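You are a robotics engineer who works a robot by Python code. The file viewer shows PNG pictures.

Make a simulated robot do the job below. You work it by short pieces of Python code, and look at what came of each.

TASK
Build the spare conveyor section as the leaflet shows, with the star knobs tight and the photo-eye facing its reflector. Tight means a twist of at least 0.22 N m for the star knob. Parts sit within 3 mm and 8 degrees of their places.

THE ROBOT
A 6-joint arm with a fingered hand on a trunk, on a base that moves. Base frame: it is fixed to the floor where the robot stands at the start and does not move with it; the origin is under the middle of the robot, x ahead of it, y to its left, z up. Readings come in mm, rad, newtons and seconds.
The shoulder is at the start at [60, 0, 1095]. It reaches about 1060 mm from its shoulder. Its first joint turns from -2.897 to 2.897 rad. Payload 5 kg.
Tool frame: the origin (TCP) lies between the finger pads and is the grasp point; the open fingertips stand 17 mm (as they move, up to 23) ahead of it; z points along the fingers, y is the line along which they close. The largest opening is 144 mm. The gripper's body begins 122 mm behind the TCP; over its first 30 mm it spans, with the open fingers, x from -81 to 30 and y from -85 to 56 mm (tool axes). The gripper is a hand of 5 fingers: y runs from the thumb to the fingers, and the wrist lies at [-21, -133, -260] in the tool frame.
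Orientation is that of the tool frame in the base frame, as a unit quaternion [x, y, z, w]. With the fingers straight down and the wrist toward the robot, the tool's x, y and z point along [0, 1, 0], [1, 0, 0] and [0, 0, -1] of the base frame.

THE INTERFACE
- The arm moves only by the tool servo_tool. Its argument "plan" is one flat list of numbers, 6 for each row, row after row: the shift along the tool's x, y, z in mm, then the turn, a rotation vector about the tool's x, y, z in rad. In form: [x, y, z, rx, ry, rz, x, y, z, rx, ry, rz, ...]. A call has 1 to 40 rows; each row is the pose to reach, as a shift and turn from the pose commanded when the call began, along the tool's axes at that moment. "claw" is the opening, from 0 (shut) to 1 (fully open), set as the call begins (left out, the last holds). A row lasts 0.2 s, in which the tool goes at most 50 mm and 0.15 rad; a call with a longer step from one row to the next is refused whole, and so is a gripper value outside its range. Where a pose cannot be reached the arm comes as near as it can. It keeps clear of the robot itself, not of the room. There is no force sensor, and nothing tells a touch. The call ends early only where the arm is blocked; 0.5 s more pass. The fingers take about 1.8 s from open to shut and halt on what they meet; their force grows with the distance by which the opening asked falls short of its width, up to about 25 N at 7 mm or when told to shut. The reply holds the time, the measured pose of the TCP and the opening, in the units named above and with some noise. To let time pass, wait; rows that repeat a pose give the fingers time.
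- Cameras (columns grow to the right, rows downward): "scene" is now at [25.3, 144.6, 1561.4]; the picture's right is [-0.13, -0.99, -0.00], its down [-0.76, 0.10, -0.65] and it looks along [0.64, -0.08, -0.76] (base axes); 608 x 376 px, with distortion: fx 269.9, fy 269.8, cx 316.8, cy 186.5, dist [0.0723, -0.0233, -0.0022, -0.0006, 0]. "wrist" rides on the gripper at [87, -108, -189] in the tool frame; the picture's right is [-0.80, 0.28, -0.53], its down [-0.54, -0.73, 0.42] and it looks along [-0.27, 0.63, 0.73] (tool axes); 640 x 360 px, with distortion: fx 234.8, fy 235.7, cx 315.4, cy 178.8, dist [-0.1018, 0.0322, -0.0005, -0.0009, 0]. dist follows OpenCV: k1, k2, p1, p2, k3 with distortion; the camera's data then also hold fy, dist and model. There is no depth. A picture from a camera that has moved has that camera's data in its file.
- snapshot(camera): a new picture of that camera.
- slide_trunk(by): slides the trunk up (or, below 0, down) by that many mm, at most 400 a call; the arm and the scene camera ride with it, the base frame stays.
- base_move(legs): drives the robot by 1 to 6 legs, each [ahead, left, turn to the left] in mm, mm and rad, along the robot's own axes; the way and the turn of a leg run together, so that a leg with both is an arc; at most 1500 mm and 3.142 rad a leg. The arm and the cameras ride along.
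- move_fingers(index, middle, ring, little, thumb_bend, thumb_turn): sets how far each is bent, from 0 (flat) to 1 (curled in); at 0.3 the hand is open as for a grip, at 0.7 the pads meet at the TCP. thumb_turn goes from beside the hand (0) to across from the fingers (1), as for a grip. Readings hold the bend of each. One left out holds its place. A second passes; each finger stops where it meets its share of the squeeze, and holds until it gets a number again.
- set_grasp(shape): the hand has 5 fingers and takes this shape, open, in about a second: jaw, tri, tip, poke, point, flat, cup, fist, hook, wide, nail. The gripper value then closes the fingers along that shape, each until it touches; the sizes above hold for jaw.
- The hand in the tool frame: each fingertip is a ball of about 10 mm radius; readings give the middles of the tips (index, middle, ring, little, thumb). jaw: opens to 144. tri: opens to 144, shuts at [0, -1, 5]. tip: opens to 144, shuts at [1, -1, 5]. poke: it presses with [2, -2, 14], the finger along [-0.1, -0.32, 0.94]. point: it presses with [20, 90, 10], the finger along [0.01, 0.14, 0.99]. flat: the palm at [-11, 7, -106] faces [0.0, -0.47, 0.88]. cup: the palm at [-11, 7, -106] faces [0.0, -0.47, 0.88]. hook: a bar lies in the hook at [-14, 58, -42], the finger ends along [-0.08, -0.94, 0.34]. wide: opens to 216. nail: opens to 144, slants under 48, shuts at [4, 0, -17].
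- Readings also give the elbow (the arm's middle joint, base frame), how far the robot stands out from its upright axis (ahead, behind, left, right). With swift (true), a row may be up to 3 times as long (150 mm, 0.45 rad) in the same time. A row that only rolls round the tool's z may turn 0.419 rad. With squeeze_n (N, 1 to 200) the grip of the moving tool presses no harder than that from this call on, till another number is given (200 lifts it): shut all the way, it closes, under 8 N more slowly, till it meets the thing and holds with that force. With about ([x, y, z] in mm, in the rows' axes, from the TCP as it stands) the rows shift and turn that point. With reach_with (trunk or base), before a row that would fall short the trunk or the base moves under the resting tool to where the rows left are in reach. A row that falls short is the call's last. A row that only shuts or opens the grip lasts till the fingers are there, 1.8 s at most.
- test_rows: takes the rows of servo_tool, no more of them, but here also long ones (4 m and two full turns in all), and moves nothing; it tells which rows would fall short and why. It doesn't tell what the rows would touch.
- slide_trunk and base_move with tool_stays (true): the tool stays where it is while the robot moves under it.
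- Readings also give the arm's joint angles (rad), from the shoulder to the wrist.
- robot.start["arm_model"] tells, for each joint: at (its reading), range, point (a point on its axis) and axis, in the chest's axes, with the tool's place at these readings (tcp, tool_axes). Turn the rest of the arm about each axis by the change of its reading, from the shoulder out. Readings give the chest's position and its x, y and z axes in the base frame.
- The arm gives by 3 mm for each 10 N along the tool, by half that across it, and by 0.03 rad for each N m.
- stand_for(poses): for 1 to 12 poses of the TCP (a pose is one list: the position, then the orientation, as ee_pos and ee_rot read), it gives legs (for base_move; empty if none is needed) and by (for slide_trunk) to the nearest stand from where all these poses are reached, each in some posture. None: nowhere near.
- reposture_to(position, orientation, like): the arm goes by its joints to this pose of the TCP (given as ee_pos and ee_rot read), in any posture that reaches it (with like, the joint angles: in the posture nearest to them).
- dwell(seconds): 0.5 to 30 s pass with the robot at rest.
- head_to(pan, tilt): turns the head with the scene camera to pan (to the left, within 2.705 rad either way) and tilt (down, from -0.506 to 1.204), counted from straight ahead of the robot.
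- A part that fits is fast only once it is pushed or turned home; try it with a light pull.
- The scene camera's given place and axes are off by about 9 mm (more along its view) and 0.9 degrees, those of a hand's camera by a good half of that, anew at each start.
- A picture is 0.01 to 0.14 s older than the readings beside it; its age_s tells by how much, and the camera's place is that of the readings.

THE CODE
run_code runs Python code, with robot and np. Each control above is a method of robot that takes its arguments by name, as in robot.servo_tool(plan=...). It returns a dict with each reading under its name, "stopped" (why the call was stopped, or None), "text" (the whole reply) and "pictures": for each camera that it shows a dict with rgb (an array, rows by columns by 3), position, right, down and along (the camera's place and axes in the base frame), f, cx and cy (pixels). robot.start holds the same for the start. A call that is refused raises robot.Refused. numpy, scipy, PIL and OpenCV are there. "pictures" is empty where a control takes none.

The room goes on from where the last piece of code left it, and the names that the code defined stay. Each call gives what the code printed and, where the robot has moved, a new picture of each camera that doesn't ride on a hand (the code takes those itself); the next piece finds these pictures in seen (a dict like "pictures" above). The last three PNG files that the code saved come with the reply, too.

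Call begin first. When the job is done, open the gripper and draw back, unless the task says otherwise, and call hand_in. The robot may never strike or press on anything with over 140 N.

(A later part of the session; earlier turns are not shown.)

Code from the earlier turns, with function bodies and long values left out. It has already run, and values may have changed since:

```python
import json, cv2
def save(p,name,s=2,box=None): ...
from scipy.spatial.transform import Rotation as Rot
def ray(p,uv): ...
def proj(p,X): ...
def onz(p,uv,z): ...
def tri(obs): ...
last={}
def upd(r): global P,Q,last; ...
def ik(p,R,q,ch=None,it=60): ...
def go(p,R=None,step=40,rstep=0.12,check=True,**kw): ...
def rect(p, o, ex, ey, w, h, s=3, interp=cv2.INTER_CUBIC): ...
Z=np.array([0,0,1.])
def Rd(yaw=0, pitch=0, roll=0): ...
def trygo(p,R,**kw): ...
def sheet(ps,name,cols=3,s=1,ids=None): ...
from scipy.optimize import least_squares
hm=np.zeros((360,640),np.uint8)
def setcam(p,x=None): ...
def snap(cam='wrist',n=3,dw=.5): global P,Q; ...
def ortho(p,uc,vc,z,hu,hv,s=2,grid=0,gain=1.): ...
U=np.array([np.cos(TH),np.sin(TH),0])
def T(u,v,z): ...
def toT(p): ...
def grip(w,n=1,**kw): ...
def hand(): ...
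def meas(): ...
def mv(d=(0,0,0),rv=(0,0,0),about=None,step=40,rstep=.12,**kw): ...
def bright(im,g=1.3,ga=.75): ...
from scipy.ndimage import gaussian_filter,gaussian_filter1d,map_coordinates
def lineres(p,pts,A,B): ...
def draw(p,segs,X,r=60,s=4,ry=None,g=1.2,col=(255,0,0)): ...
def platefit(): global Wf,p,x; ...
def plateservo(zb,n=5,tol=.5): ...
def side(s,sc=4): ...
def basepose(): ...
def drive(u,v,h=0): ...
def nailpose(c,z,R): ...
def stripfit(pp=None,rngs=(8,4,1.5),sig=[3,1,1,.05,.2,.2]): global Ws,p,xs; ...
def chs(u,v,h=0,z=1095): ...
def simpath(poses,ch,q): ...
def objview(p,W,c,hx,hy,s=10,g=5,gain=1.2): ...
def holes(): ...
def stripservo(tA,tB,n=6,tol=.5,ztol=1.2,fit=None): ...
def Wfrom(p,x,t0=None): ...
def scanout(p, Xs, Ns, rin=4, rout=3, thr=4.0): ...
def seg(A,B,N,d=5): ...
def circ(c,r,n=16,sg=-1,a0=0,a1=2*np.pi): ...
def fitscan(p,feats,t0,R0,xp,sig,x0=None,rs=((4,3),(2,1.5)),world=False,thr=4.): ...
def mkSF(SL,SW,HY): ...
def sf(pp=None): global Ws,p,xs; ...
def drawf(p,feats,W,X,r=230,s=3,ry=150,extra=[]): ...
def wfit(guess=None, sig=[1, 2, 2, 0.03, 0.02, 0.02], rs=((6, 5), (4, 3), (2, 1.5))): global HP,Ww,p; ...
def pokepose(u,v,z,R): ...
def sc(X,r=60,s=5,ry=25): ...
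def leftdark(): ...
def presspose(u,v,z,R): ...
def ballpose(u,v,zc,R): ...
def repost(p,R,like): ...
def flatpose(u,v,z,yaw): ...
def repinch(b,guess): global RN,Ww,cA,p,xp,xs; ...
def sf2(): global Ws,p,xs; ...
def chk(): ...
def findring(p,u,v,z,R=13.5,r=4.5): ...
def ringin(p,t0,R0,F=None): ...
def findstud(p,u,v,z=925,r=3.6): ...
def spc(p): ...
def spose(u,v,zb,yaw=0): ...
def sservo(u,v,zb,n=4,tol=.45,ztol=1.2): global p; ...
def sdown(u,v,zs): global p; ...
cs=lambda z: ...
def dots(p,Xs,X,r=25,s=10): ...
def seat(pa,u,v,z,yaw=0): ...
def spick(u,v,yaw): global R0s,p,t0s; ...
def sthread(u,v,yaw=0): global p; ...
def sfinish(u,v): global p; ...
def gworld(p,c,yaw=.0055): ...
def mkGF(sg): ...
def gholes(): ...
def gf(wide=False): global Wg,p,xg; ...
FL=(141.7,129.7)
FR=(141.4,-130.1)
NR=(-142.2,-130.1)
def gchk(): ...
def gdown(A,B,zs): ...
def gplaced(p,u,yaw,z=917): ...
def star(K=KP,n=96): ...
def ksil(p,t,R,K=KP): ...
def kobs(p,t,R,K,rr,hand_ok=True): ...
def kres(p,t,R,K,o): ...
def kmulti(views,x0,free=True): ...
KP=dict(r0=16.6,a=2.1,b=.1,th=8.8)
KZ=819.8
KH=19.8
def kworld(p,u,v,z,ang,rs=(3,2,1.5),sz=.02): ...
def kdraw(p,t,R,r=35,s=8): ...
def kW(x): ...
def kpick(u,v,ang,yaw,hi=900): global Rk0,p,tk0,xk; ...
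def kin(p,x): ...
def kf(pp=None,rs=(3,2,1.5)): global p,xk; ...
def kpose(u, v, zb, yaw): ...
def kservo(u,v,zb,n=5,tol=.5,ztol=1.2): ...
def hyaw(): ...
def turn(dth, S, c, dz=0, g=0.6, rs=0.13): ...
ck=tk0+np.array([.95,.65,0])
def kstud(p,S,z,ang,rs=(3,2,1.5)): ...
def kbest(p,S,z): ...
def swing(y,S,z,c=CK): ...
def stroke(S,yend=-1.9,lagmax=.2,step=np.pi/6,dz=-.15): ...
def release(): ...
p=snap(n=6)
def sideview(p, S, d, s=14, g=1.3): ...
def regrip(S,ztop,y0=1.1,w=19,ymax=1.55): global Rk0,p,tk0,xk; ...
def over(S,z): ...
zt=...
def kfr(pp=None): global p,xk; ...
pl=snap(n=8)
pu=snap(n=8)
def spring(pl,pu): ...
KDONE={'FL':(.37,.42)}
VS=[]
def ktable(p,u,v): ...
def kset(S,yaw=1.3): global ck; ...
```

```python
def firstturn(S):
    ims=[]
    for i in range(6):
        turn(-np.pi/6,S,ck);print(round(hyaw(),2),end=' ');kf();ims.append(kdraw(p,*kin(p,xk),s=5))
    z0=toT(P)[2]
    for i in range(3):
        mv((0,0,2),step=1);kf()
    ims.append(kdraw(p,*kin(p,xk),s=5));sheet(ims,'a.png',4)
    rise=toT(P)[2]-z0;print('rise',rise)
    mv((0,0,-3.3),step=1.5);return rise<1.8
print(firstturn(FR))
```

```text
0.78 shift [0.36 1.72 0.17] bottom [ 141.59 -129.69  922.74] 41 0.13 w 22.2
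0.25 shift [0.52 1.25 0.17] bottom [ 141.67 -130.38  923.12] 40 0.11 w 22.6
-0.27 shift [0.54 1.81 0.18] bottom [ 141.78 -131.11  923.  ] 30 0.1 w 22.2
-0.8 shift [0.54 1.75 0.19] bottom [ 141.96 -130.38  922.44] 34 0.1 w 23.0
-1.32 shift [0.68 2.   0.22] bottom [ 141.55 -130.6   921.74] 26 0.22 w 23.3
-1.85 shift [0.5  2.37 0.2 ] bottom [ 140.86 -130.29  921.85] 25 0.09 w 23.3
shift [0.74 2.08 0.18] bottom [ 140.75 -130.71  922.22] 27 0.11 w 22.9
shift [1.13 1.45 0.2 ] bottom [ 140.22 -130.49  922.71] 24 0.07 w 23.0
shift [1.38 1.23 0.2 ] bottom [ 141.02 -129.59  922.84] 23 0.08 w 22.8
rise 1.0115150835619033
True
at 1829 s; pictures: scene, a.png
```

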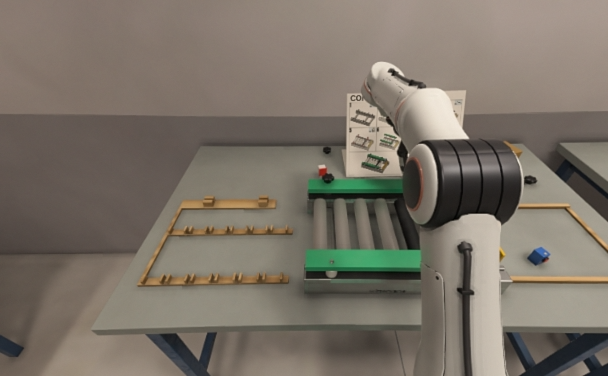

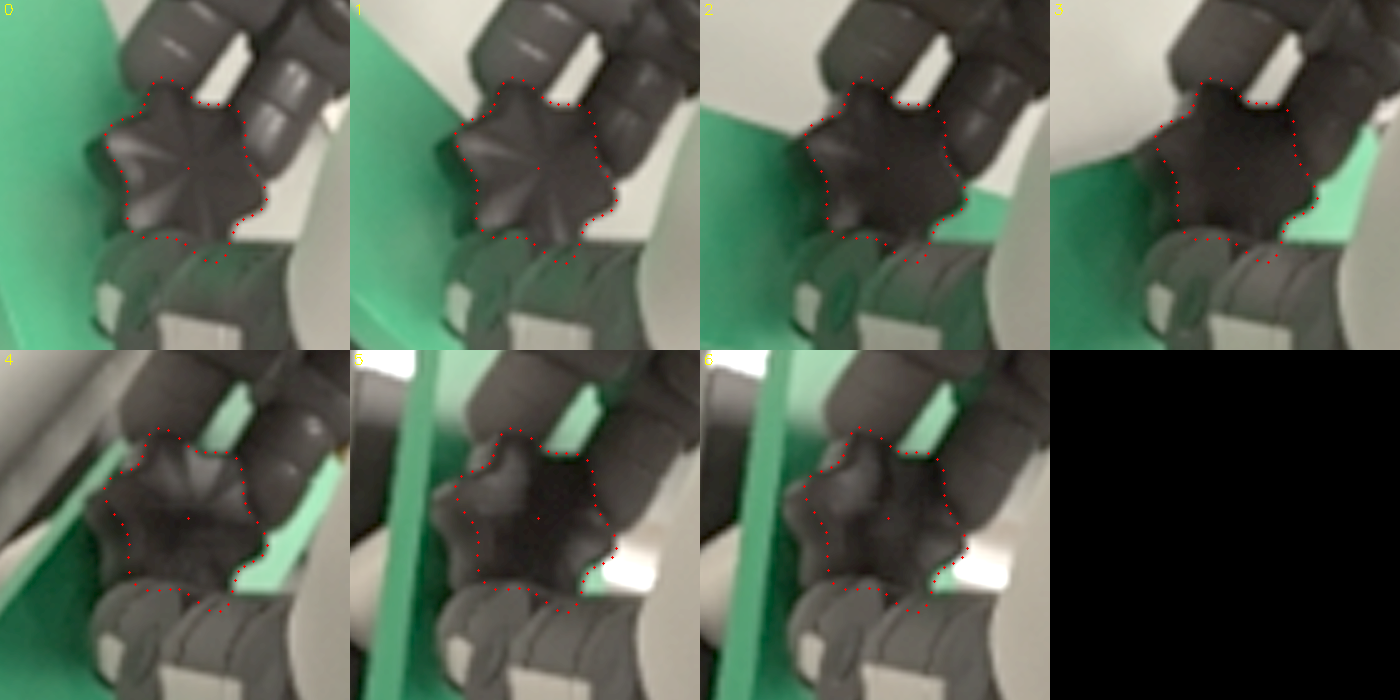

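```python
import io,contextlib
def quiet(f,*a,**k):
    with contextlib.redirect_stdout(io.StringIO()) as b: r=f(*a,**k)
    return r
def stroke2(S,yend=-1.95):
    ims=[kdraw(p,*kin(p,xk),s=5)];c=tk0.copy();y=hyaw();a0=a=quiet(kfr,p);log=[];stall=False
    while True:
        st=np.pi/6 if xk[2]<.22 else .25
        st=min(st,y-yend)
        if st<.2: break
        turn(-st,S,c,dz=-.08*st/.52 if xk[2]<.22 else 0,rs=.13 if st>.3 else .06);y-=st
        an=quiet(kfr);moved=(a-an+np.pi)%(2*np.pi)-np.pi;a=an;log.append((round(float(xk[2]),2),round(float(moved/st),1)));ims.append(kdraw(p,*kin(p,xk),s=5))
        if xk[2]>.45 and moved<.35*st or xk[2]>.65: stall=True;break
    sheet(ims[-12:],'a.png',4);th=last['fingertips'][4][0]
    pl=snap(n=5);grip(46,3);pu=snap(n=5);tq=quiet(spring,pl,pu)
    print('lag/follow',log,'thumb x',th,'twist %.2f'%tq,'(readings %.2f)'%(-(pu['Q']*pl['Q'].inv()).as_rotvec()[2]/.03),'STALL' if stall else '')
    return stall,tq
def screw(S,n):
    global zt
    for k in range(n):
        zt=quiet(regrip,S,zt-.45);print('top %.1f yaw %.2f'%(zt,hyaw()),end=' ')
        stall,tq=stroke2(S)
        if stall: return tq
grip(46,2);zt=943.4
print(screw(FR,5))
```

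```text
top 942.9 yaw 1.48 lag/follow [(0.08, 0.8), (0.12, 0.9), (0.1, 1.0), (0.12, 1.0), (0.09, 1.0), (0.14, 0.9), (0.12, 1.1)] thumb x -1.1 twist -0.01 (readings 0.04) 
top 942.4 yaw 1.40 lag/follow [(0.07, 0.9), (0.04, 1.1), (0.07, 0.9), (0.09, 1.0), (0.12, 0.9), (0.13, 1.0), (0.12, 1.0)] thumb x -0.2 twist 0.02 (readings -0.02) 
top 942.0 yaw 1.33 lag/follow [(0.05, 0.9), (0.01, 1.1), (-0.01, 1.0), (0.0, 1.0), (0.01, 1.0), (0.03, 1.0)] thumb x 0.8 twist -0.03 (readings -0.01) 
top 941.3 yaw 1.35 lag/follow [(0.02, 1.0), (0.02, 1.0), (0.01, 1.0), (0.03, 1.0), (0.08, 0.9), (0.16, 0.8)] thumb x 0.1 twist -0.01 (readings 0.02) 
top 940.9 yaw 1.40 lag/follow [(0.09, 0.8), (0.09, 1.0), (0.1, 1.0), (0.11, 1.0), (0.14, 0.9), (0.13, 1.0), (0.18, 0.7)] thumb x -0.4 twist -0.02 (readings -0.02) 
None
at 1977 s; pictures: scene, a.png
```

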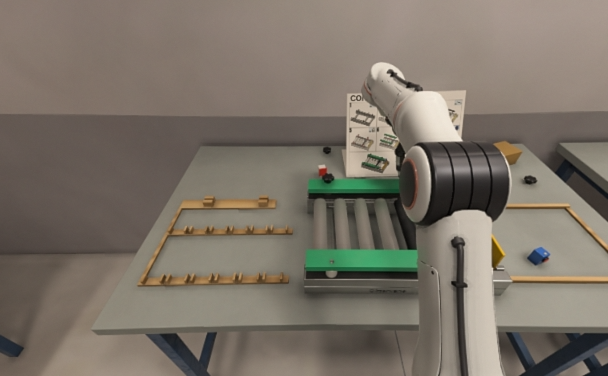

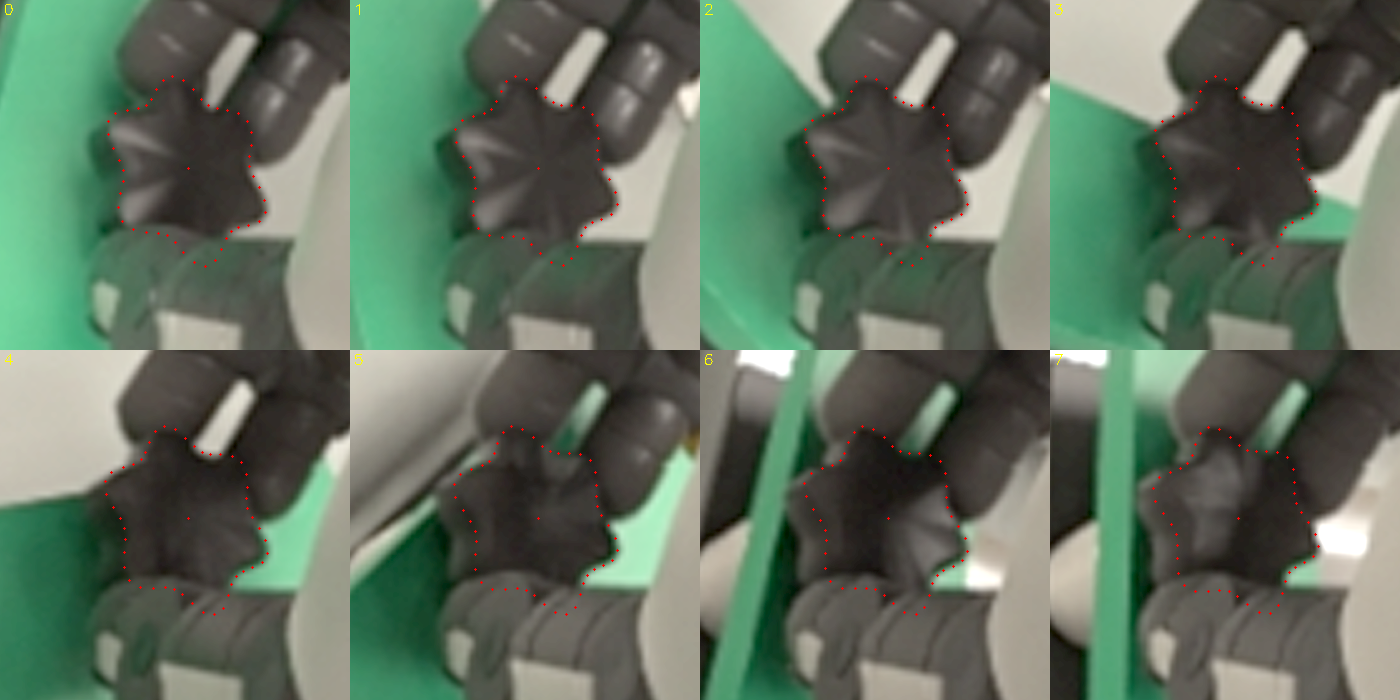

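```python
print(screw(FR,5))
```

```text
top 940.1 yaw 1.38 lag/follow [(0.04, 0.9), (0.01, 1.0), (0.05, 0.9), (0.07, 1.0), (0.06, 1.0), (0.17, 0.8)] thumb x 1.4 twist -0.12 (readings -0.12) 
top 939.6 yaw 1.41 lag/follow [(0.05, 0.9), (0.06, 1.0), (0.07, 1.0), (0.08, 1.0), (0.12, 0.9), (0.15, 0.9), (0.16, 0.9)] thumb x -0.2 twist -0.11 (readings -0.12) 
top 939.0 yaw 1.36 lag/follow [(0.16, 0.7), (0.2, 0.9), (0.31, 0.8), (0.29, 1.0), (0.32, 0.9), (0.44, 0.5), (0.42, 1.1), (0.48, 0.8), (0.58, 0.6), (0.64, 0.7)] thumb x -9.3 twist 0.61 (readings 0.63) 
top 939.2 yaw 0.87 lag/follow [(0.53, -0.0)] thumb x -4.4 twist 0.32 (readings 0.29) STALL
0.31712704766524435
at 2089 s; pictures: scene, a.png
```

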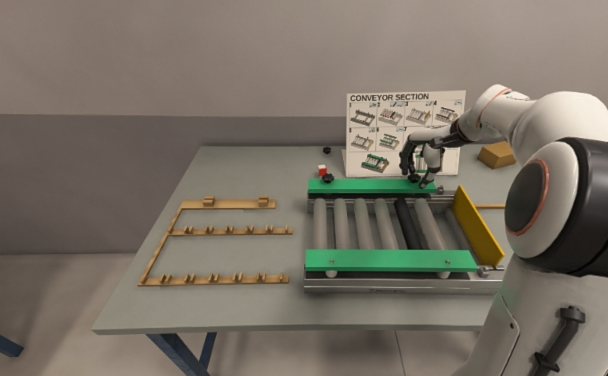

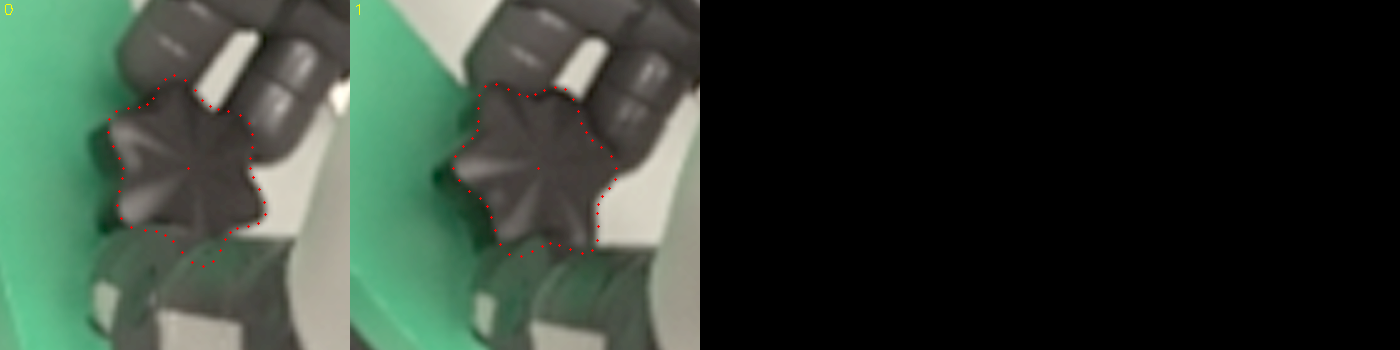

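```python
p=snap();print(kbest(p,FR,938.6));KDONE['FR']=(kbest(p,FR,938.6)[0][3],.6)
mv((0,0,60),step=15);go(T(140,-130,1010),Rd(0))
drive(-570,-480,0)
VS=[]
for X,y in [((250,-600,980),0),((290,-660,930),0)]:
    if trygo(T(*X),Rd(y)): VS.append(snap(n=5))
sheet([ortho(v_,320,-580,820,120,120,2.5,20,1.3) for v_ in VS],'a.png',2)
for v_ in VS: print(ktable(v_,271,-598))
```

```text
(array([ 141.79, -129.61,  938.54,    0.34]), 85, 0.14)
base [-570.039, -472.365, 0.006] None
(array([ 272.63, -597.28,  819.8 ,   -0.3 ]), 92, 0.12)
(array([ 271.39, -597.97,  819.8 ,   -0.3 ]), 92, 0.13)
at 2098 s; pictures: scene, a.png
```

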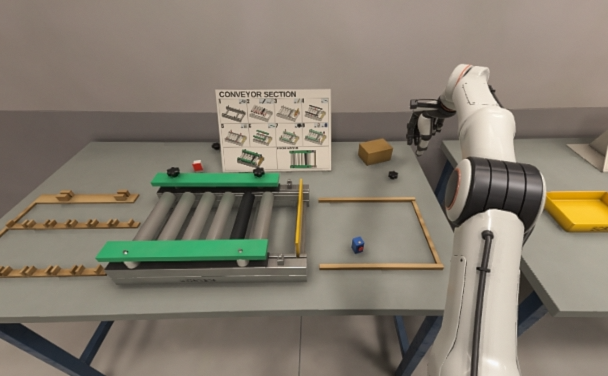

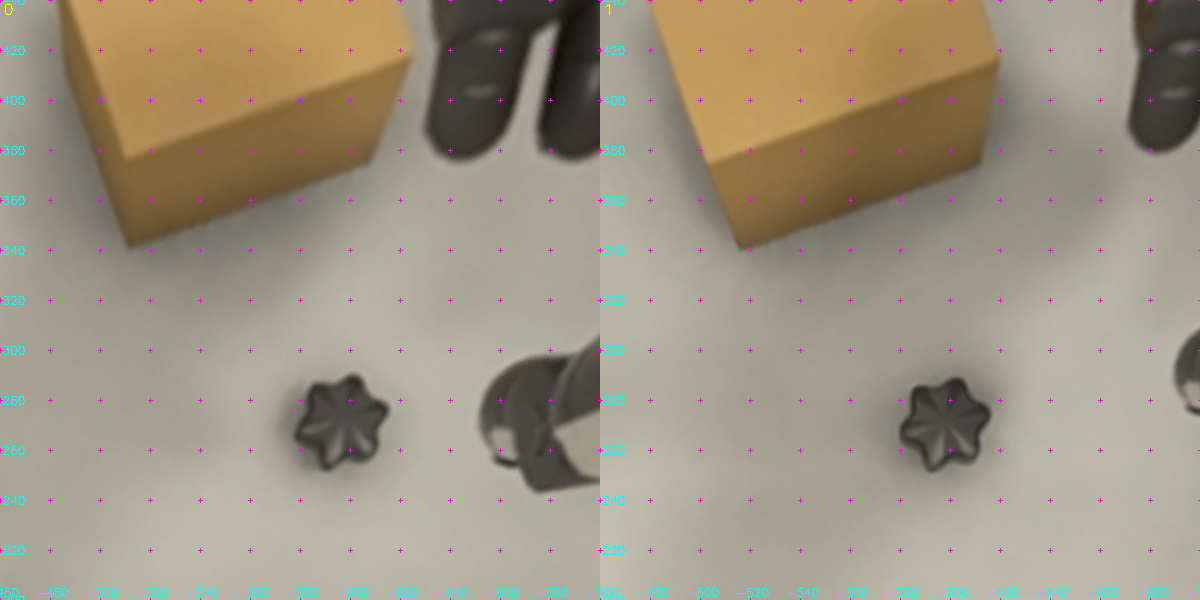

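```python
kpick(271.8,-597.7,-.30,.224,900)
grip(19,3);upd(robot.dwell(seconds=1));kf()
go(T(270,-597,1010),Rd(0));go(T(130,-560,1010),Rd(0))
drive(-823,0,0)
kset(NR)
```

```text
[ 271.71 -598.12  819.8    -0.3 ] 84 0.16
[ 271.17 -598.35  819.8    -0.3 ] 75 0.15 [ 270.29 -597.66  821.12]
tri 36.2 [0.6, 0.6, 0.95, 0.96, 0.6, 1.0] [[11.5, 28.1, 5.9], [-11.5, 28.0, 6.2], [-35.0, -9.2, -79.6], [-50.8, -11.8, -87.8], [-0.6, -29.2, 4.0]]
tri 27.5 [0.64, 0.63, 1.0, 1.0, 0.62, 1.0] [[11.1, 21.2, 4.5], [-11.8, 22.0, 4.9], [-35.7, -6.3, -92.8], [-51.9, -7.7, -100.7], [-0.7, -24.2, 2.6]]
[ 270.88 -598.54  819.8    -0.39] 30 0.12 [ 270.29 -597.66  821.04]
[-0.99  0.37  1.24]
tri 25.8 [0.64, 0.63, 1.0, 1.0, 0.63, 1.0] [[11.5, 20.9, 5.4], [-11.8, 22.0, 4.9], [-35.7, -6.3, -92.8], [-51.9, -7.7, -100.7], [0.0, -24.4, 4.6]]
shift [-0.34 -0.03 -0.  ] bottom [ 270.63 -598.24  840.89] 40 0.16 w 25.2
base [-834.102, 14.339, -0.009] None
shift [-0.92 -0.56 -0.03] bottom [-143.92 -130.    976.97] 41 0.22 w 24.7
shift [-0.91 -0.27 -0.05] bottom [-141.31 -131.15  964.23] 28 0.17 w 24.5
(array([-143.65, -130.24,  925.  ]), [(13, 0.1)], 0.23)
shift [-1.12  0.04 -0.  ] bottom [-141.   -128.81  938.65] 15 0.16 w 24.5
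few edges 7
shift [-1.45  0.69 -0.02] bottom [-141.12 -129.45  930.95] 7 0.89 w 24.5
few edges 4
shift [-1.71 -0.56  0.02] bottom [-142.95 -130.54  929.55] 4 0.4 w 24.5
few edges 6
shift [-1.71 -0.56  0.02] bottom [-141.8  -130.18  928.63] 6 0.86 w 24.4
True
shift [-0.81 -0.3  -0.01] bottom [-143.28 -129.2   925.54] 11 0.12 w 24.4
shift [-0.7   0.36 -0.09] bottom [-142.95 -129.74  923.99] 9 0.14 w 23.9
shift [1.94 1.95 0.06] bottom [-144.9  -127.34  923.8 ] 10 0.3 w 24.4
at 2132 s; pictures: scene, a.png, b.png
```

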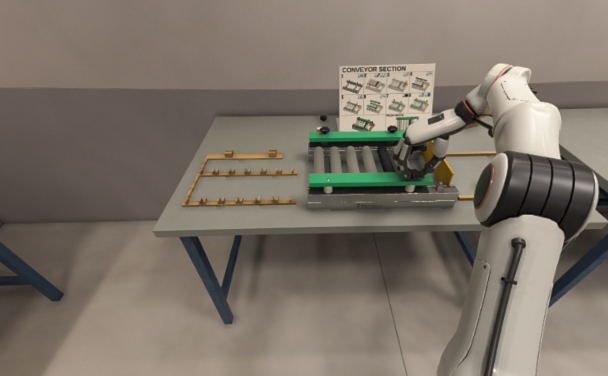

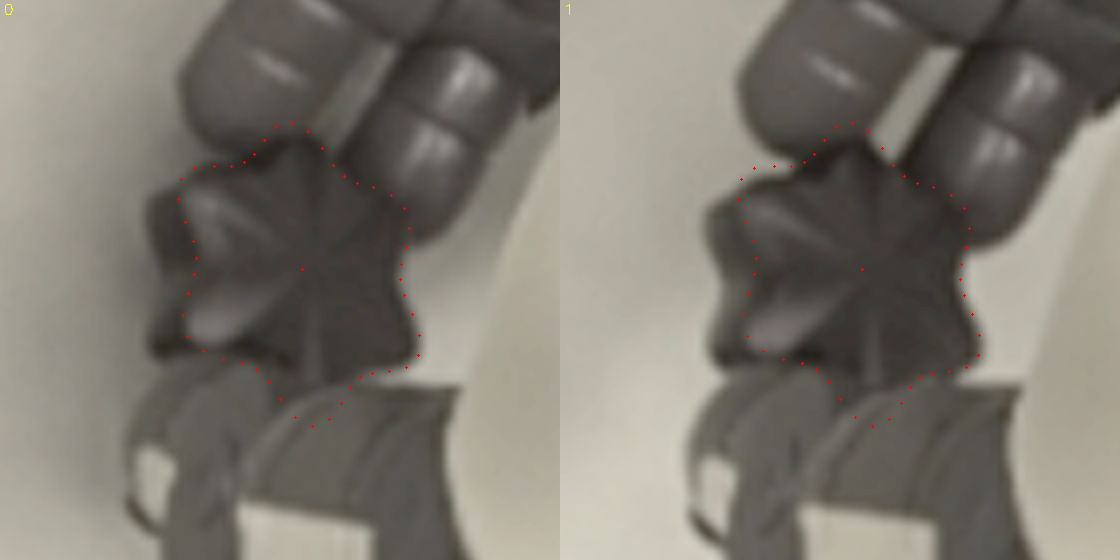

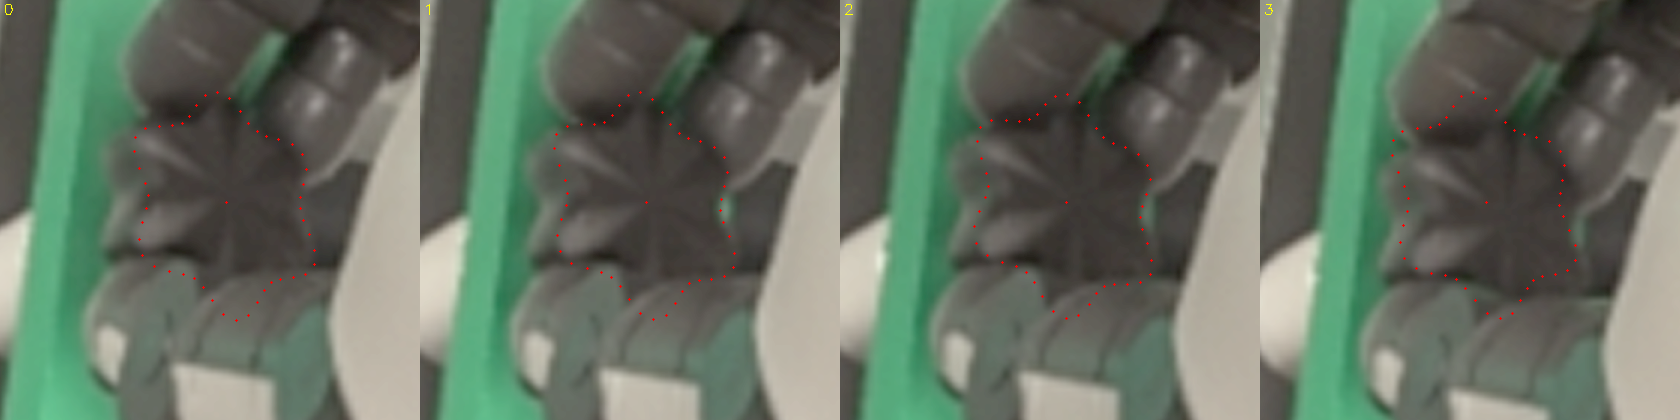

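```python
mv((0,0,8),step=1.5);meas();print(toT(P))
mv((0,0,40),step=8);go(T(-190,-200,985),Rd(.3))
def kobs(p,t,R,K,rr,hand_ok=True):
    idx,face=ksil(p,t,R,K);X,N=star(K);Xs=X-np.outer(face,[0,0,K['th']])
    f=p['rgb'].astype(np.float32);g=f.max(2)+1.5*np.clip(f[...,1]-f[...,0],0,60)
    A=t+R.apply(Xs[idx]);uv=proj(p,A);tg=proj(p,A+R.apply(np.cross(N[idx],[0,0,1.]))*.2)-uv;tg/=np.linalg.norm(tg,axis=1)[:,None]
    nr=np.c_[-tg[:,1],tg[:,0]];nr*=np.sign(((proj(p,A+R.apply(N[idx])*.2)-uv)*nr).sum(1))[:,None]
    ss=np.arange(-rr-1,rr+2.01,.25);pts=uv[:,None]+nr[:,None]*ss[None,:,None]
    pr=map_coordinates(g,[pts[...,1],pts[...,0]],order=1,mode='nearest');d=gaussian_filter1d(pr,1.5,axis=1,order=1)*4
    out=[]
    for j in range(len(idx)):
        m=4+np.argmax(d[j,4:-8])
        if d[j,m]<9 or m in(4,len(ss)-9): continue
        if pr[j,max(0,m-6)]>.66*pr[j,m+6]: continue
        y0,y1,y2=d[j,m-1:m+2];s_=ss[m]+.125*(y0-y2)/(y0-2*y1+y2)
        out.append((idx[j],face[idx[j]],*(uv[j]+nr[j]*s_),*nr[j]))
    return np.array(out).reshape(-1,6)
def kfull(p):
    # full in-hand pose; turns about the star's middle
    def un(x):
        R=Rot.from_rotvec([x[3],x[4],0])*Rk0*Rot.from_rotvec([0,0,x[5]]);mid=tk0+Rk0.apply([0,0,-4.4])+x[:3];return mid+R.apply([0,0,4.4]),R
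    wd=lambda x:(p['P']+p['Q'].apply(un(x)[0]),p['Q']*un(x)[1])
    x=np.zeros(6)
    for rr in (3,3,2,1.5):
        o=kobs(p,*wd(x),KP,rr)
        x=least_squares(lambda x:np.r_[kres(p,*wd(x),KP,o)/.2,x/[3,3,.7,.3,.3,.5]],x,loss='soft_l1',x_scale=[1,1,1,.05,.05,.05]).x
    print(x,len(o),round(float(np.median(abs(kres(p,*wd(x),KP,o)))),2));return un(x),wd(x)
p=snap(n=6);(t_,R_),w_=kfull(p)
save(kdraw(p,*w_,s=12),'a.png',1);hand()
```

```text
[-144.82 -129.9   945.2 ]
[-2.52 -3.43 -0.19 -0.37 -0.02 -0.09] 16 0.35
tri 17.4 [0.64, 0.65, 0.95, 0.96, 0.66, 1.0] [[12.4, 19.9, 5.7], [-12.3, 19.0, 6.9], [-36.2, -10.8, -78.3], [-51.2, -11.1, -87.5], [0.5, -20.5, 4.9]]
at 2138 s; pictures: scene, a.png
```

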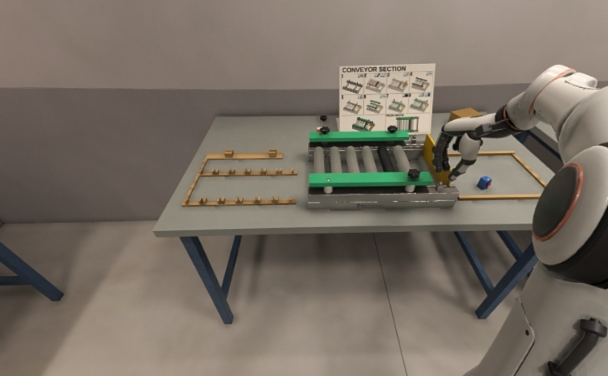

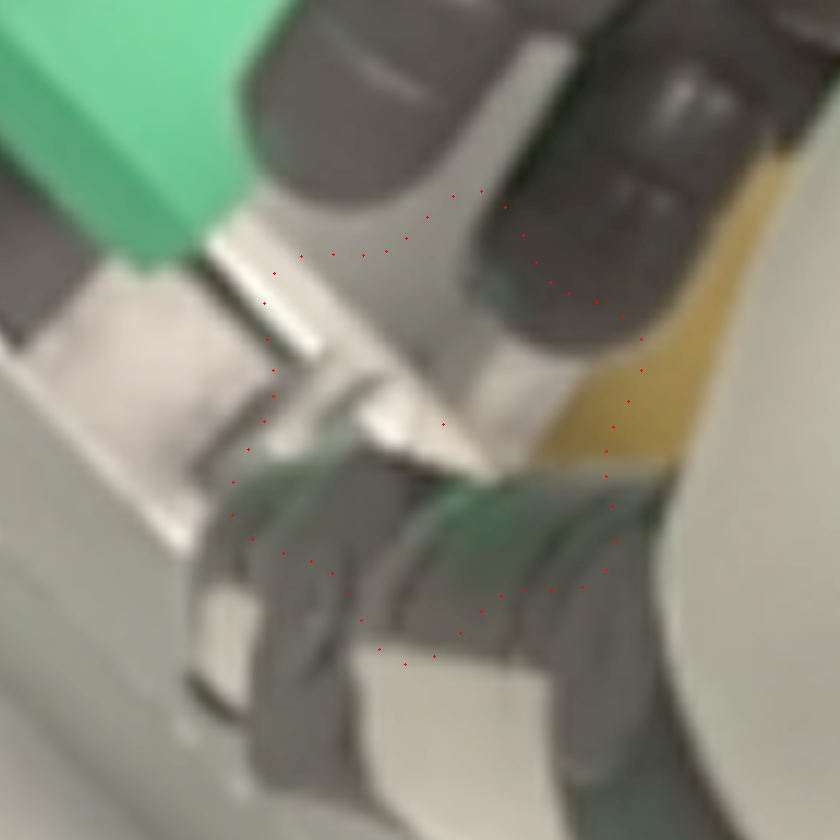

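```python
grip(46,2);VS=[]
for X,y in [((-110,-200,990),0),((-132,0,985),0),((-200,-130,975),0)]:
    if trygo(T(*X),Rd(y)): VS.append(snap(n=5))
for v_ in VS: gplaced(v_,-132.5,np.pi/2);print(kbest(v_,NR,943.5))
sheet([kdraw(v_,*kW(kbest(v_,NR,943.5)[0])) for v_ in VS],'a.png',3)
```

```text
[-131.64   -0.86  917.  ] [-8.31  3.22 -1.78] [-140.9   129.16  916.51 -141.37 -130.84  917.34] [(26, 0.0), (33, -0.0), 0, (7, -0.0)] 0.04
(array([-141.22, -130.52,  941.36,    0.59]), 92, 0.17)
[-131.4     0.1   918.53] [-3.02  6.3  -5.45] [-140.19  130.15  917.68 -141.6  -129.84  919.32] [(32, 0.0), (32, -0.0), (5, 0.0), (3, -0.0)] 0.08
(array([-141.99, -130.2 ,  944.01,    0.57]), 54, 0.14)
[-132.14    0.08  917.66] [ 1.13  4.41 -4.14] [-141.11  130.12  917.1  -142.18 -129.88  918.25] [(44, -0.0), (39, -0.0), (7, 0.0), (3, 0.0)] 0.05
(array([-142.13, -130.09,  942.72,    0.59]), 46, 0.23)
at 2145 s; pictures: scene, a.png
```

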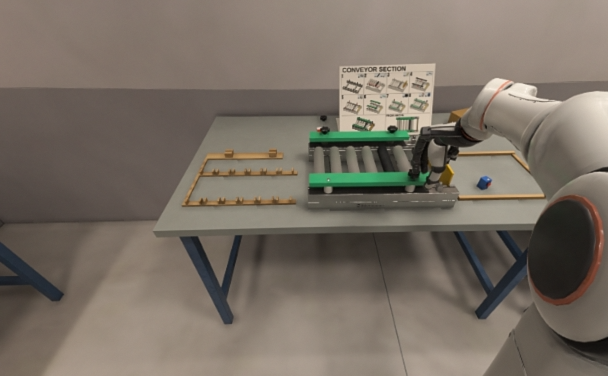

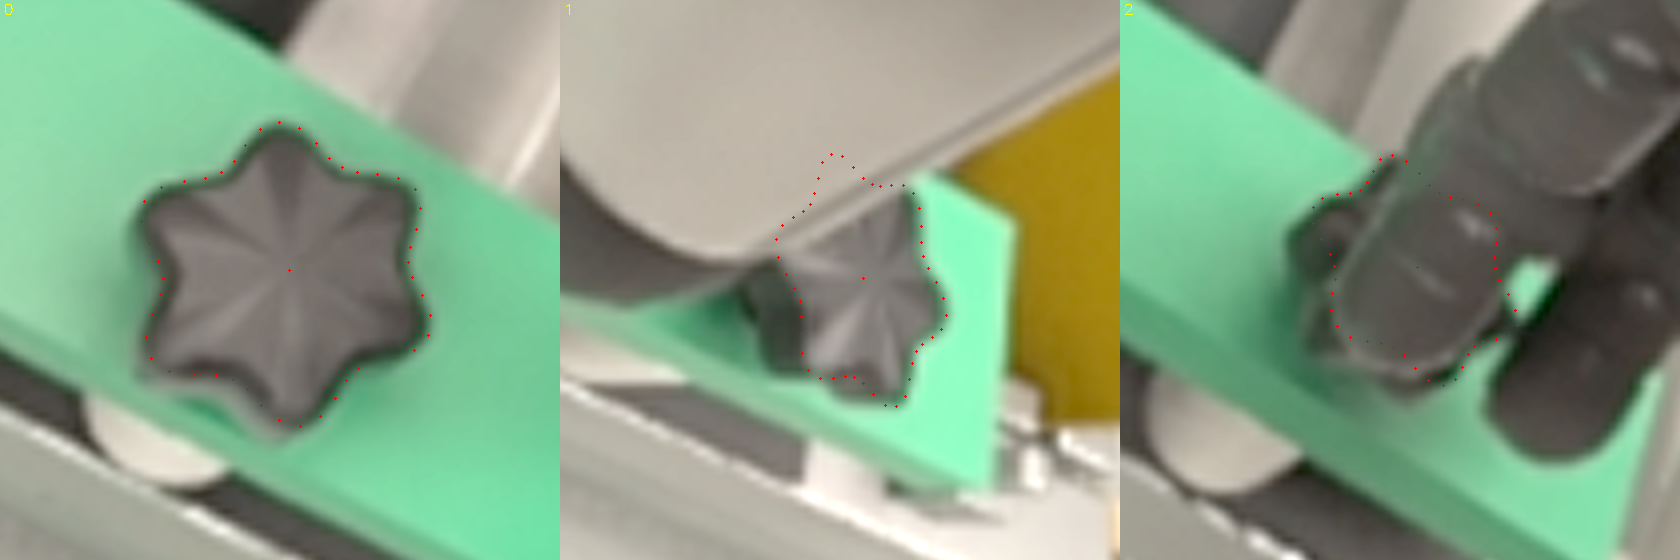

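```python
def stroke2(S,yend=-1.95):
    ims=[kdraw(p,*kin(p,xk),s=5)];c=tk0.copy();y=hyaw();a0=a=quiet(kfr,p);log=[];stall=False
    while True:
        th=last['fingertips'][4][0]
        st=np.pi/6 if xk[2]<.22 and th>-2 else .22
        st=min(st,y-yend)
        if st<.19: break
        turn(-st,S,c,dz=-.08*st/.52 if xk[2]<.22 else 0,rs=.13 if st>.3 else .06);y-=st
        an=quiet(kfr);moved=(a-an+np.pi)%(2*np.pi)-np.pi;a=an;th=last['fingertips'][4][0]
        log.append((round(float(xk[2]),2),round(float(moved/st),1),th));ims.append(kdraw(p,*kin(p,xk),s=5))
        if th<-6.3 or xk[2]>.72: stall=True;break
    sheet(ims[-12:],'a.png',4)
    pl=snap(n=5);grip(46,3);pu=snap(n=5);tq=quiet(spring,pl,pu)
    print('lag/follow/thumb',log,'twist %.2f'%tq,'(readings %.2f)'%(-(pu['Q']*pl['Q'].inv()).as_rotvec()[2]/.03),'STALL' if stall else '')
    return stall,tq
go(T(*NR,985),Rd(0));go(T(*NR,968),Rd(1.1));zt=943.8;over(NR,zt+10);over(NR,zt)
print(screw(NR,4))
```

```text
top 943.4 yaw 1.12 lag/follow/thumb [(0.04, 0.9, -0.9), (0.06, 1.0, -0.6), (0.05, 1.0, -0.2), (0.01, 1.1, -0.2), (0.08, 0.9, -0.6), (0.05, 1.1, 0.9)] twist 0.02 (readings 0.00) 
top 944.9 yaw 1.35 lag/follow/thumb [(0.01, 1.0, -0.2), (0.03, 1.0, -0.2), (0.0, 1.1, -0.2), (0.01, 1.0, 0.7), (-0.04, 1.1, 1.9), (-0.0, 0.9, 0.6)] twist 0.03 (readings 0.06) 
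top 943.4 yaw 1.35 lag/follow/thumb [(0.03, 1.1, -0.6), (0.04, 1.0, -0.6), (0.03, 1.0, -0.6), (0.06, 1.0, -0.6), (0.08, 1.0, -1.3), (0.08, 1.0, -0.1)] twist -0.10 (readings -0.11) 
top 941.9 yaw 1.45 lag/follow/thumb [(0.01, 1.0, -0.3), (0.02, 1.0, 0.2), (0.04, 0.9, 0.2), (0.05, 1.0, 0.3), (0.07, 1.0, -0.1), (0.1, 0.9, -0.6), (0.07, 1.1, -0.6)] twist -0.15 (readings -0.15) 
None
at 2262 s; pictures: scene, a.png
```

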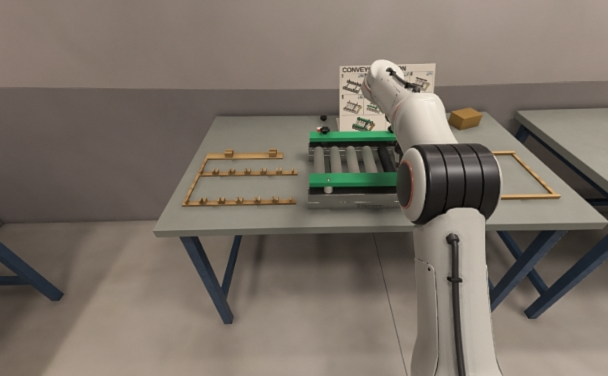

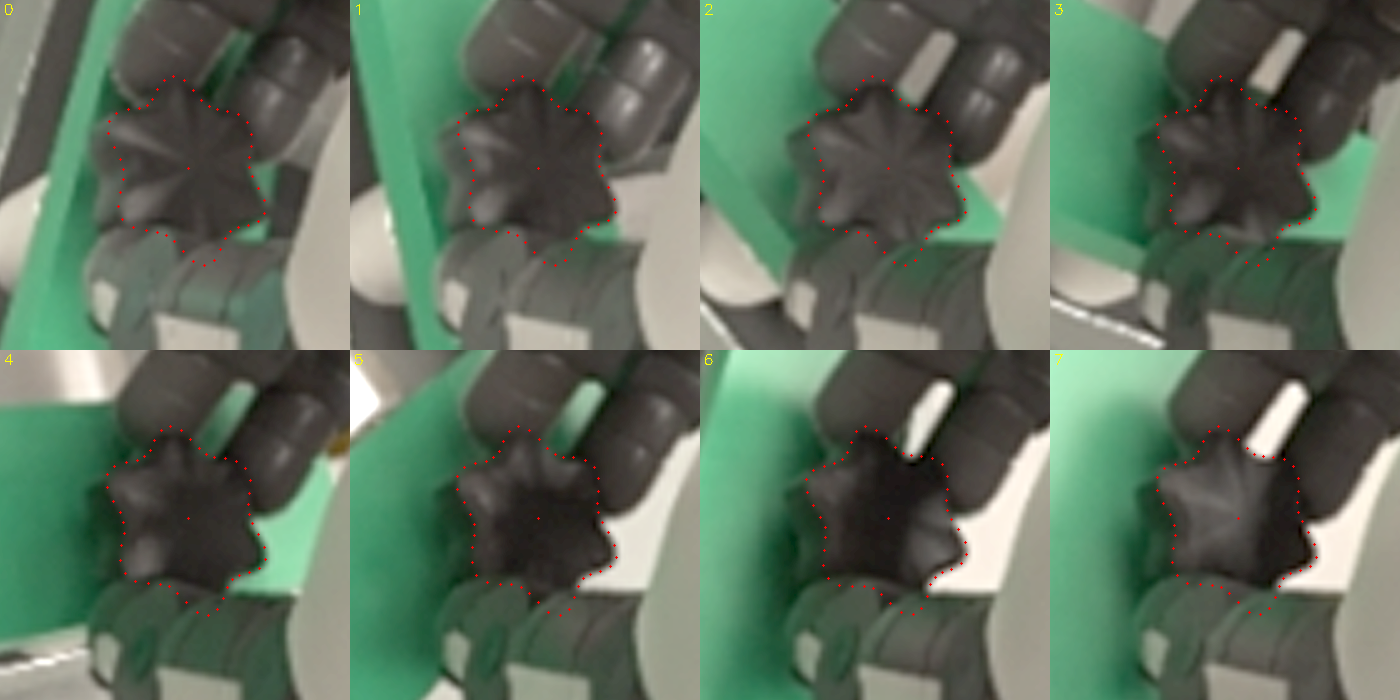

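```python
print(screw(NR,6))
```

```text
top 941.1 yaw 1.25 lag/follow/thumb [(0.07, 0.8, -0.9), (0.09, 1.0, -0.9), (0.09, 1.0, 0.1), (0.08, 1.0, -0.5), (0.08, 1.0, 0.8), (0.13, 0.9, -0.6)] twist -0.03 (readings -0.04) 
top 940.7 yaw 1.39 lag/follow/thumb [(0.04, 0.9, -1.0), (0.02, 1.0, 0.5), (0.02, 1.0, 0.5), (0.09, 0.9, -0.9), (0.11, 0.9, -0.7), (0.1, 1.0, -0.4), (0.11, 0.9, -1.1)] twist -0.01 (readings -0.03) 
top 939.2 yaw 1.41 lag/follow/thumb [(-0.01, 1.0, 1.6), (-0.01, 1.0, 1.6), (0.01, 1.0, 0.0), (0.05, 0.9, 0.0), (0.05, 1.0, 0.0), (0.06, 1.0, 0.0), (0.09, 0.9, 0.0)] twist -0.00 (readings -0.00) 
top 937.6 yaw 1.29 lag/follow/thumb [(0.07, 0.9, -0.8), (0.08, 1.0, 0.4), (0.07, 1.0, -0.2), (0.08, 1.0, 0.3), (0.08, 1.0, 0.4), (0.14, 0.9, -0.7)] twist -0.02 (readings 0.00) 
top 937.5 yaw 1.46 lag/follow/thumb [(0.1, 0.8, -1.3), (0.2, 0.8, -1.1), (0.2, 1.0, -1.1), (0.22, 0.9, -1.1), (0.24, 0.9, -1.2), (0.25, 1.0, -1.5), (0.29, 0.8, -2.5), (0.38, 0.6, -2.9), (0.43, 0.7, -4.4), (0.53, 0.5, -5.4)] twist 0.53 (readings 0.59) 
top 938.0 yaw 0.71 lag/follow/thumb [(0.47, 0.1, -4.2), (0.72, -0.2, -8.4)] twist 0.41 (readings 0.42) STALL
0.40736810229067555
at 2436 s; pictures: scene, a.png
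```

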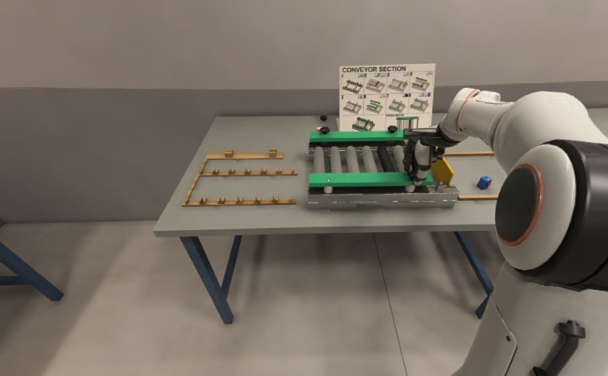

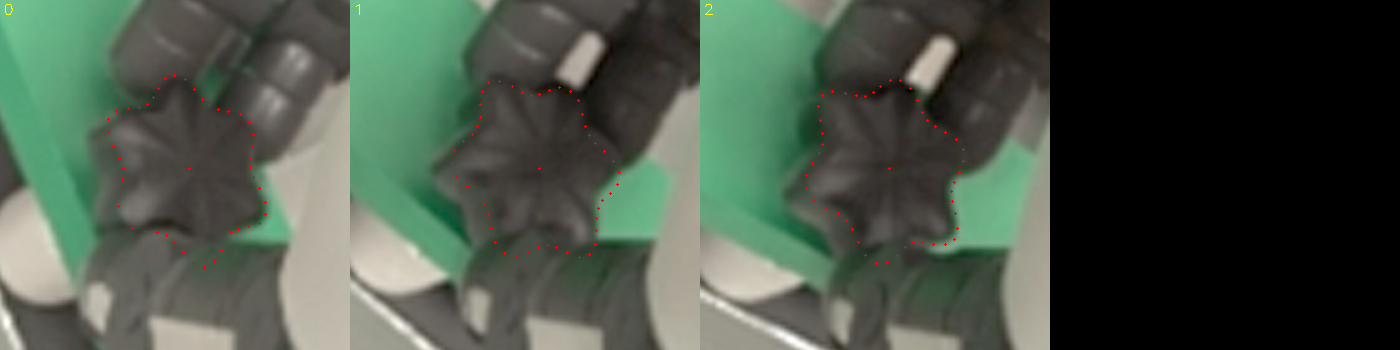

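```python
p=snap();r=kbest(p,NR,938.3);print(r);KDONE['NR']=(r[0][3],.5)
mv((0,0,60),step=15);go(T(-142,-130,1020),Rd(0));go(T(-130,0,1020),Rd(0))
drive(-823,230,0);drive(-500,230,0)
VS=[]
for X,y in [((330,200,1000),0),((380,130,1120),0),((330,250,1000),-.8),((370,300,900),-1.0)]:
    if X[2]>1100: go(T(330,200,1120),Rd(0))
    if X==(330,250,1000): go(T(330,220,1120),Rd(0))
    if trygo(T(*X),Rd(y)): VS.append(snap(n=5))
sheet(VS,'a.png',2,s=1.3)
for v_ in VS: print(ktable(v_,476,122))
```

```text
(array([-142.66, -129.93,  939.23,    0.18]), 54, 0.2)
base [-824.072, 231.337, -0.009] None
base [-502.156, 231.691, -0.005] None
no path [ 380.  130. 1120.] [ 0.17  0.86  0.    0.33 -0.33  1.54 -0.6 ] 0.1397 0.17
(array([474.45, 121.19, 819.8 ,  -0.11]), 50, 0.21)
(array([475.06, 122.03, 819.8 ,  -0.1 ]), 79, 0.16)
(array([475.77, 121.08, 819.8 ,   0.93]), 69, 0.27)
at 2451 s; pictures: scene, a.png
```

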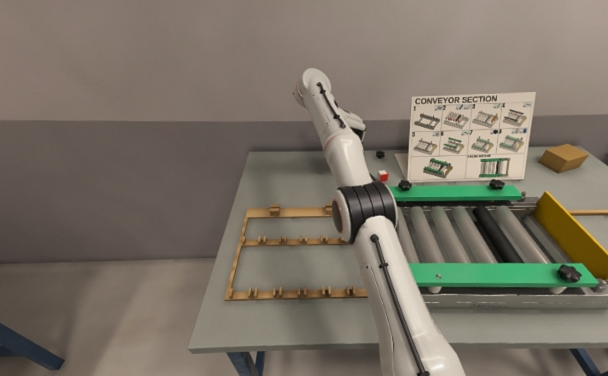

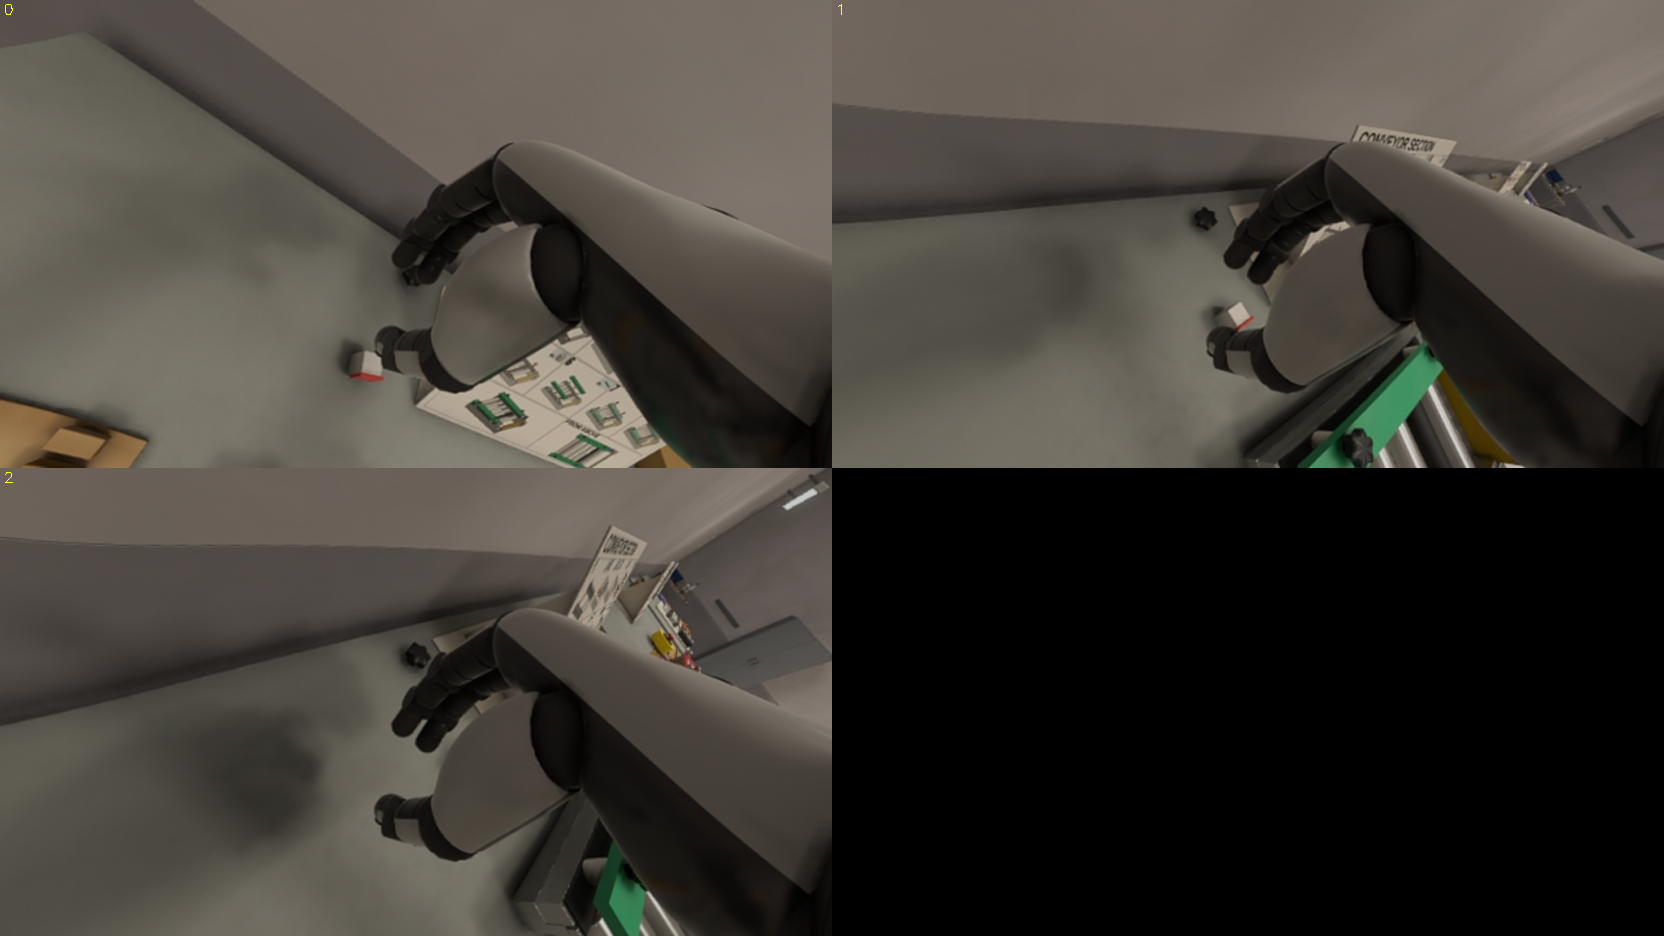

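```python
print([ (toT(X),e) for X,e in [tri([(VS[1],(403.8,96.5)),(VS[2],(469,45))]),tri([(VS[1],(306,159)),(VS[2],(333,130.8))])]])
print(toT(onz(VS[0],(320,311.5),803)),toT(onz(VS[1],(306,159),803)))
def yz(p,v,s=2):
    im=bright(rect(p,T(560,v,1100),-U,-Z,300,320,s)).copy()
    for z in range(800,1100,50):
        cv2.putText(im,str(z),(2,int((1100-z)*s)+4),0,.4,(255,0,0),1)
        for u in range(300,560,50): cv2.circle(im,(int((560-u)*s),int((1100-z)*s)),2,(255,0,0),-1)
    return im
go(T(200,300,1010),Rd(-1.0));go(T(230,330,1000),Rd(-1.7));p=snap(n=4)
sheet([yz(p,57),p['rgb']],'a.png',2)
q0=np.array([0,.8,0,1.,-.3,.8,0])
for cz in (971,1095):
  for b in [(-455,230),(-455,120),(-455,330)]:
    out=[]
    for y,pt in [(0,0),(-.62,0),(-.62,.3),(-1.1,0),(.42,0),(.42,.3),(0,.3)]:
        q,e=ik(T(475,121.5,821),Rd(y,pt),q0,chs(*b,0,cz));out.append((y,pt,round(e,3),round(float(q[3]),2)))
    print(cz,b,out)
```

```text
[(array([ 455.75,   58.5 , 1062.94]), [0.3, 0.3]), (array([498.77,  51.47, 799.64]), [1.2, 1.2])]
[307.29  49.33 803.  ] [495.84  55.04 803.  ]
971 (-455, 230) [(0, 0, 0.0, 0.55), (-0.62, 0, 0.0, 0.51), (-0.62, 0.3, 0.0, 1.09), (-1.1, 0, 0.109, 0.33), (0.42, 0, 0.067, 0.35), (0.42, 0.3, 0.0, 0.87), (0, 0.3, 0.0, 1.17)]
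971 (-455, 120) [(0, 0, 0.0, 0.69), (-0.62, 0, 0.0, 0.49), (-0.62, 0.3, 0.0, 1.04), (-1.1, 0, 0.133, 0.34), (0.42, 0, 0.003, 0.17), (0.42, 0.3, 0.0, 1.04), (0, 0.3, 0.0, 1.23)]
971 (-455, 330) [(0, 0, 0.045, 0.06), (-0.62, 0, 0.013, 0.03), (-0.62, 0.3, 0.0, 1.04), (-1.1, 0, 0.13, 0.33), (0.42, 0, 0.159, 0.35), (0.42, 0.3, 0.0, 0.46), (0, 0.3, 0.0, 1.01)]
1095 (-455, 230) [(0, 0, 0.0, 0.66), (-0.62, 0, 0.0, 0.62), (-0.62, 0.3, 0.0, 1.09), (-1.1, 0, 0.099, 0.17), (0.42, 0, 0.037, 0.48), (0.42, 0.3, 0.0, 0.86), (0, 0.3, 0.0, 1.16)]
1095 (-455, 120) [(0, 0, 0.0, 0.77), (-0.62, 0, 0.0, 0.61), (-0.62, 0.3, 0.0, 1.04), (-1.1, 0, 0.107, 0.03), (0.42, 0, 0.0, 0.48), (0.42, 0.3, 0.0, 1.04), (0, 0.3, 0.0, 1.23)]
1095 (-455, 330) [(0, 0, 0.035, 0.26), (-0.62, 0, 0.0, 0.4), (-0.62, 0.3, 0.0, 1.04), (-1.1, 0, 0.103, 0.38), (0.42, 0, 0.132, 0.47), (0.42, 0.3, 0.0, 0.45), (0, 0.3, 0.0, 1.01)]
at 2456 s; pictures: scene, a.png
```

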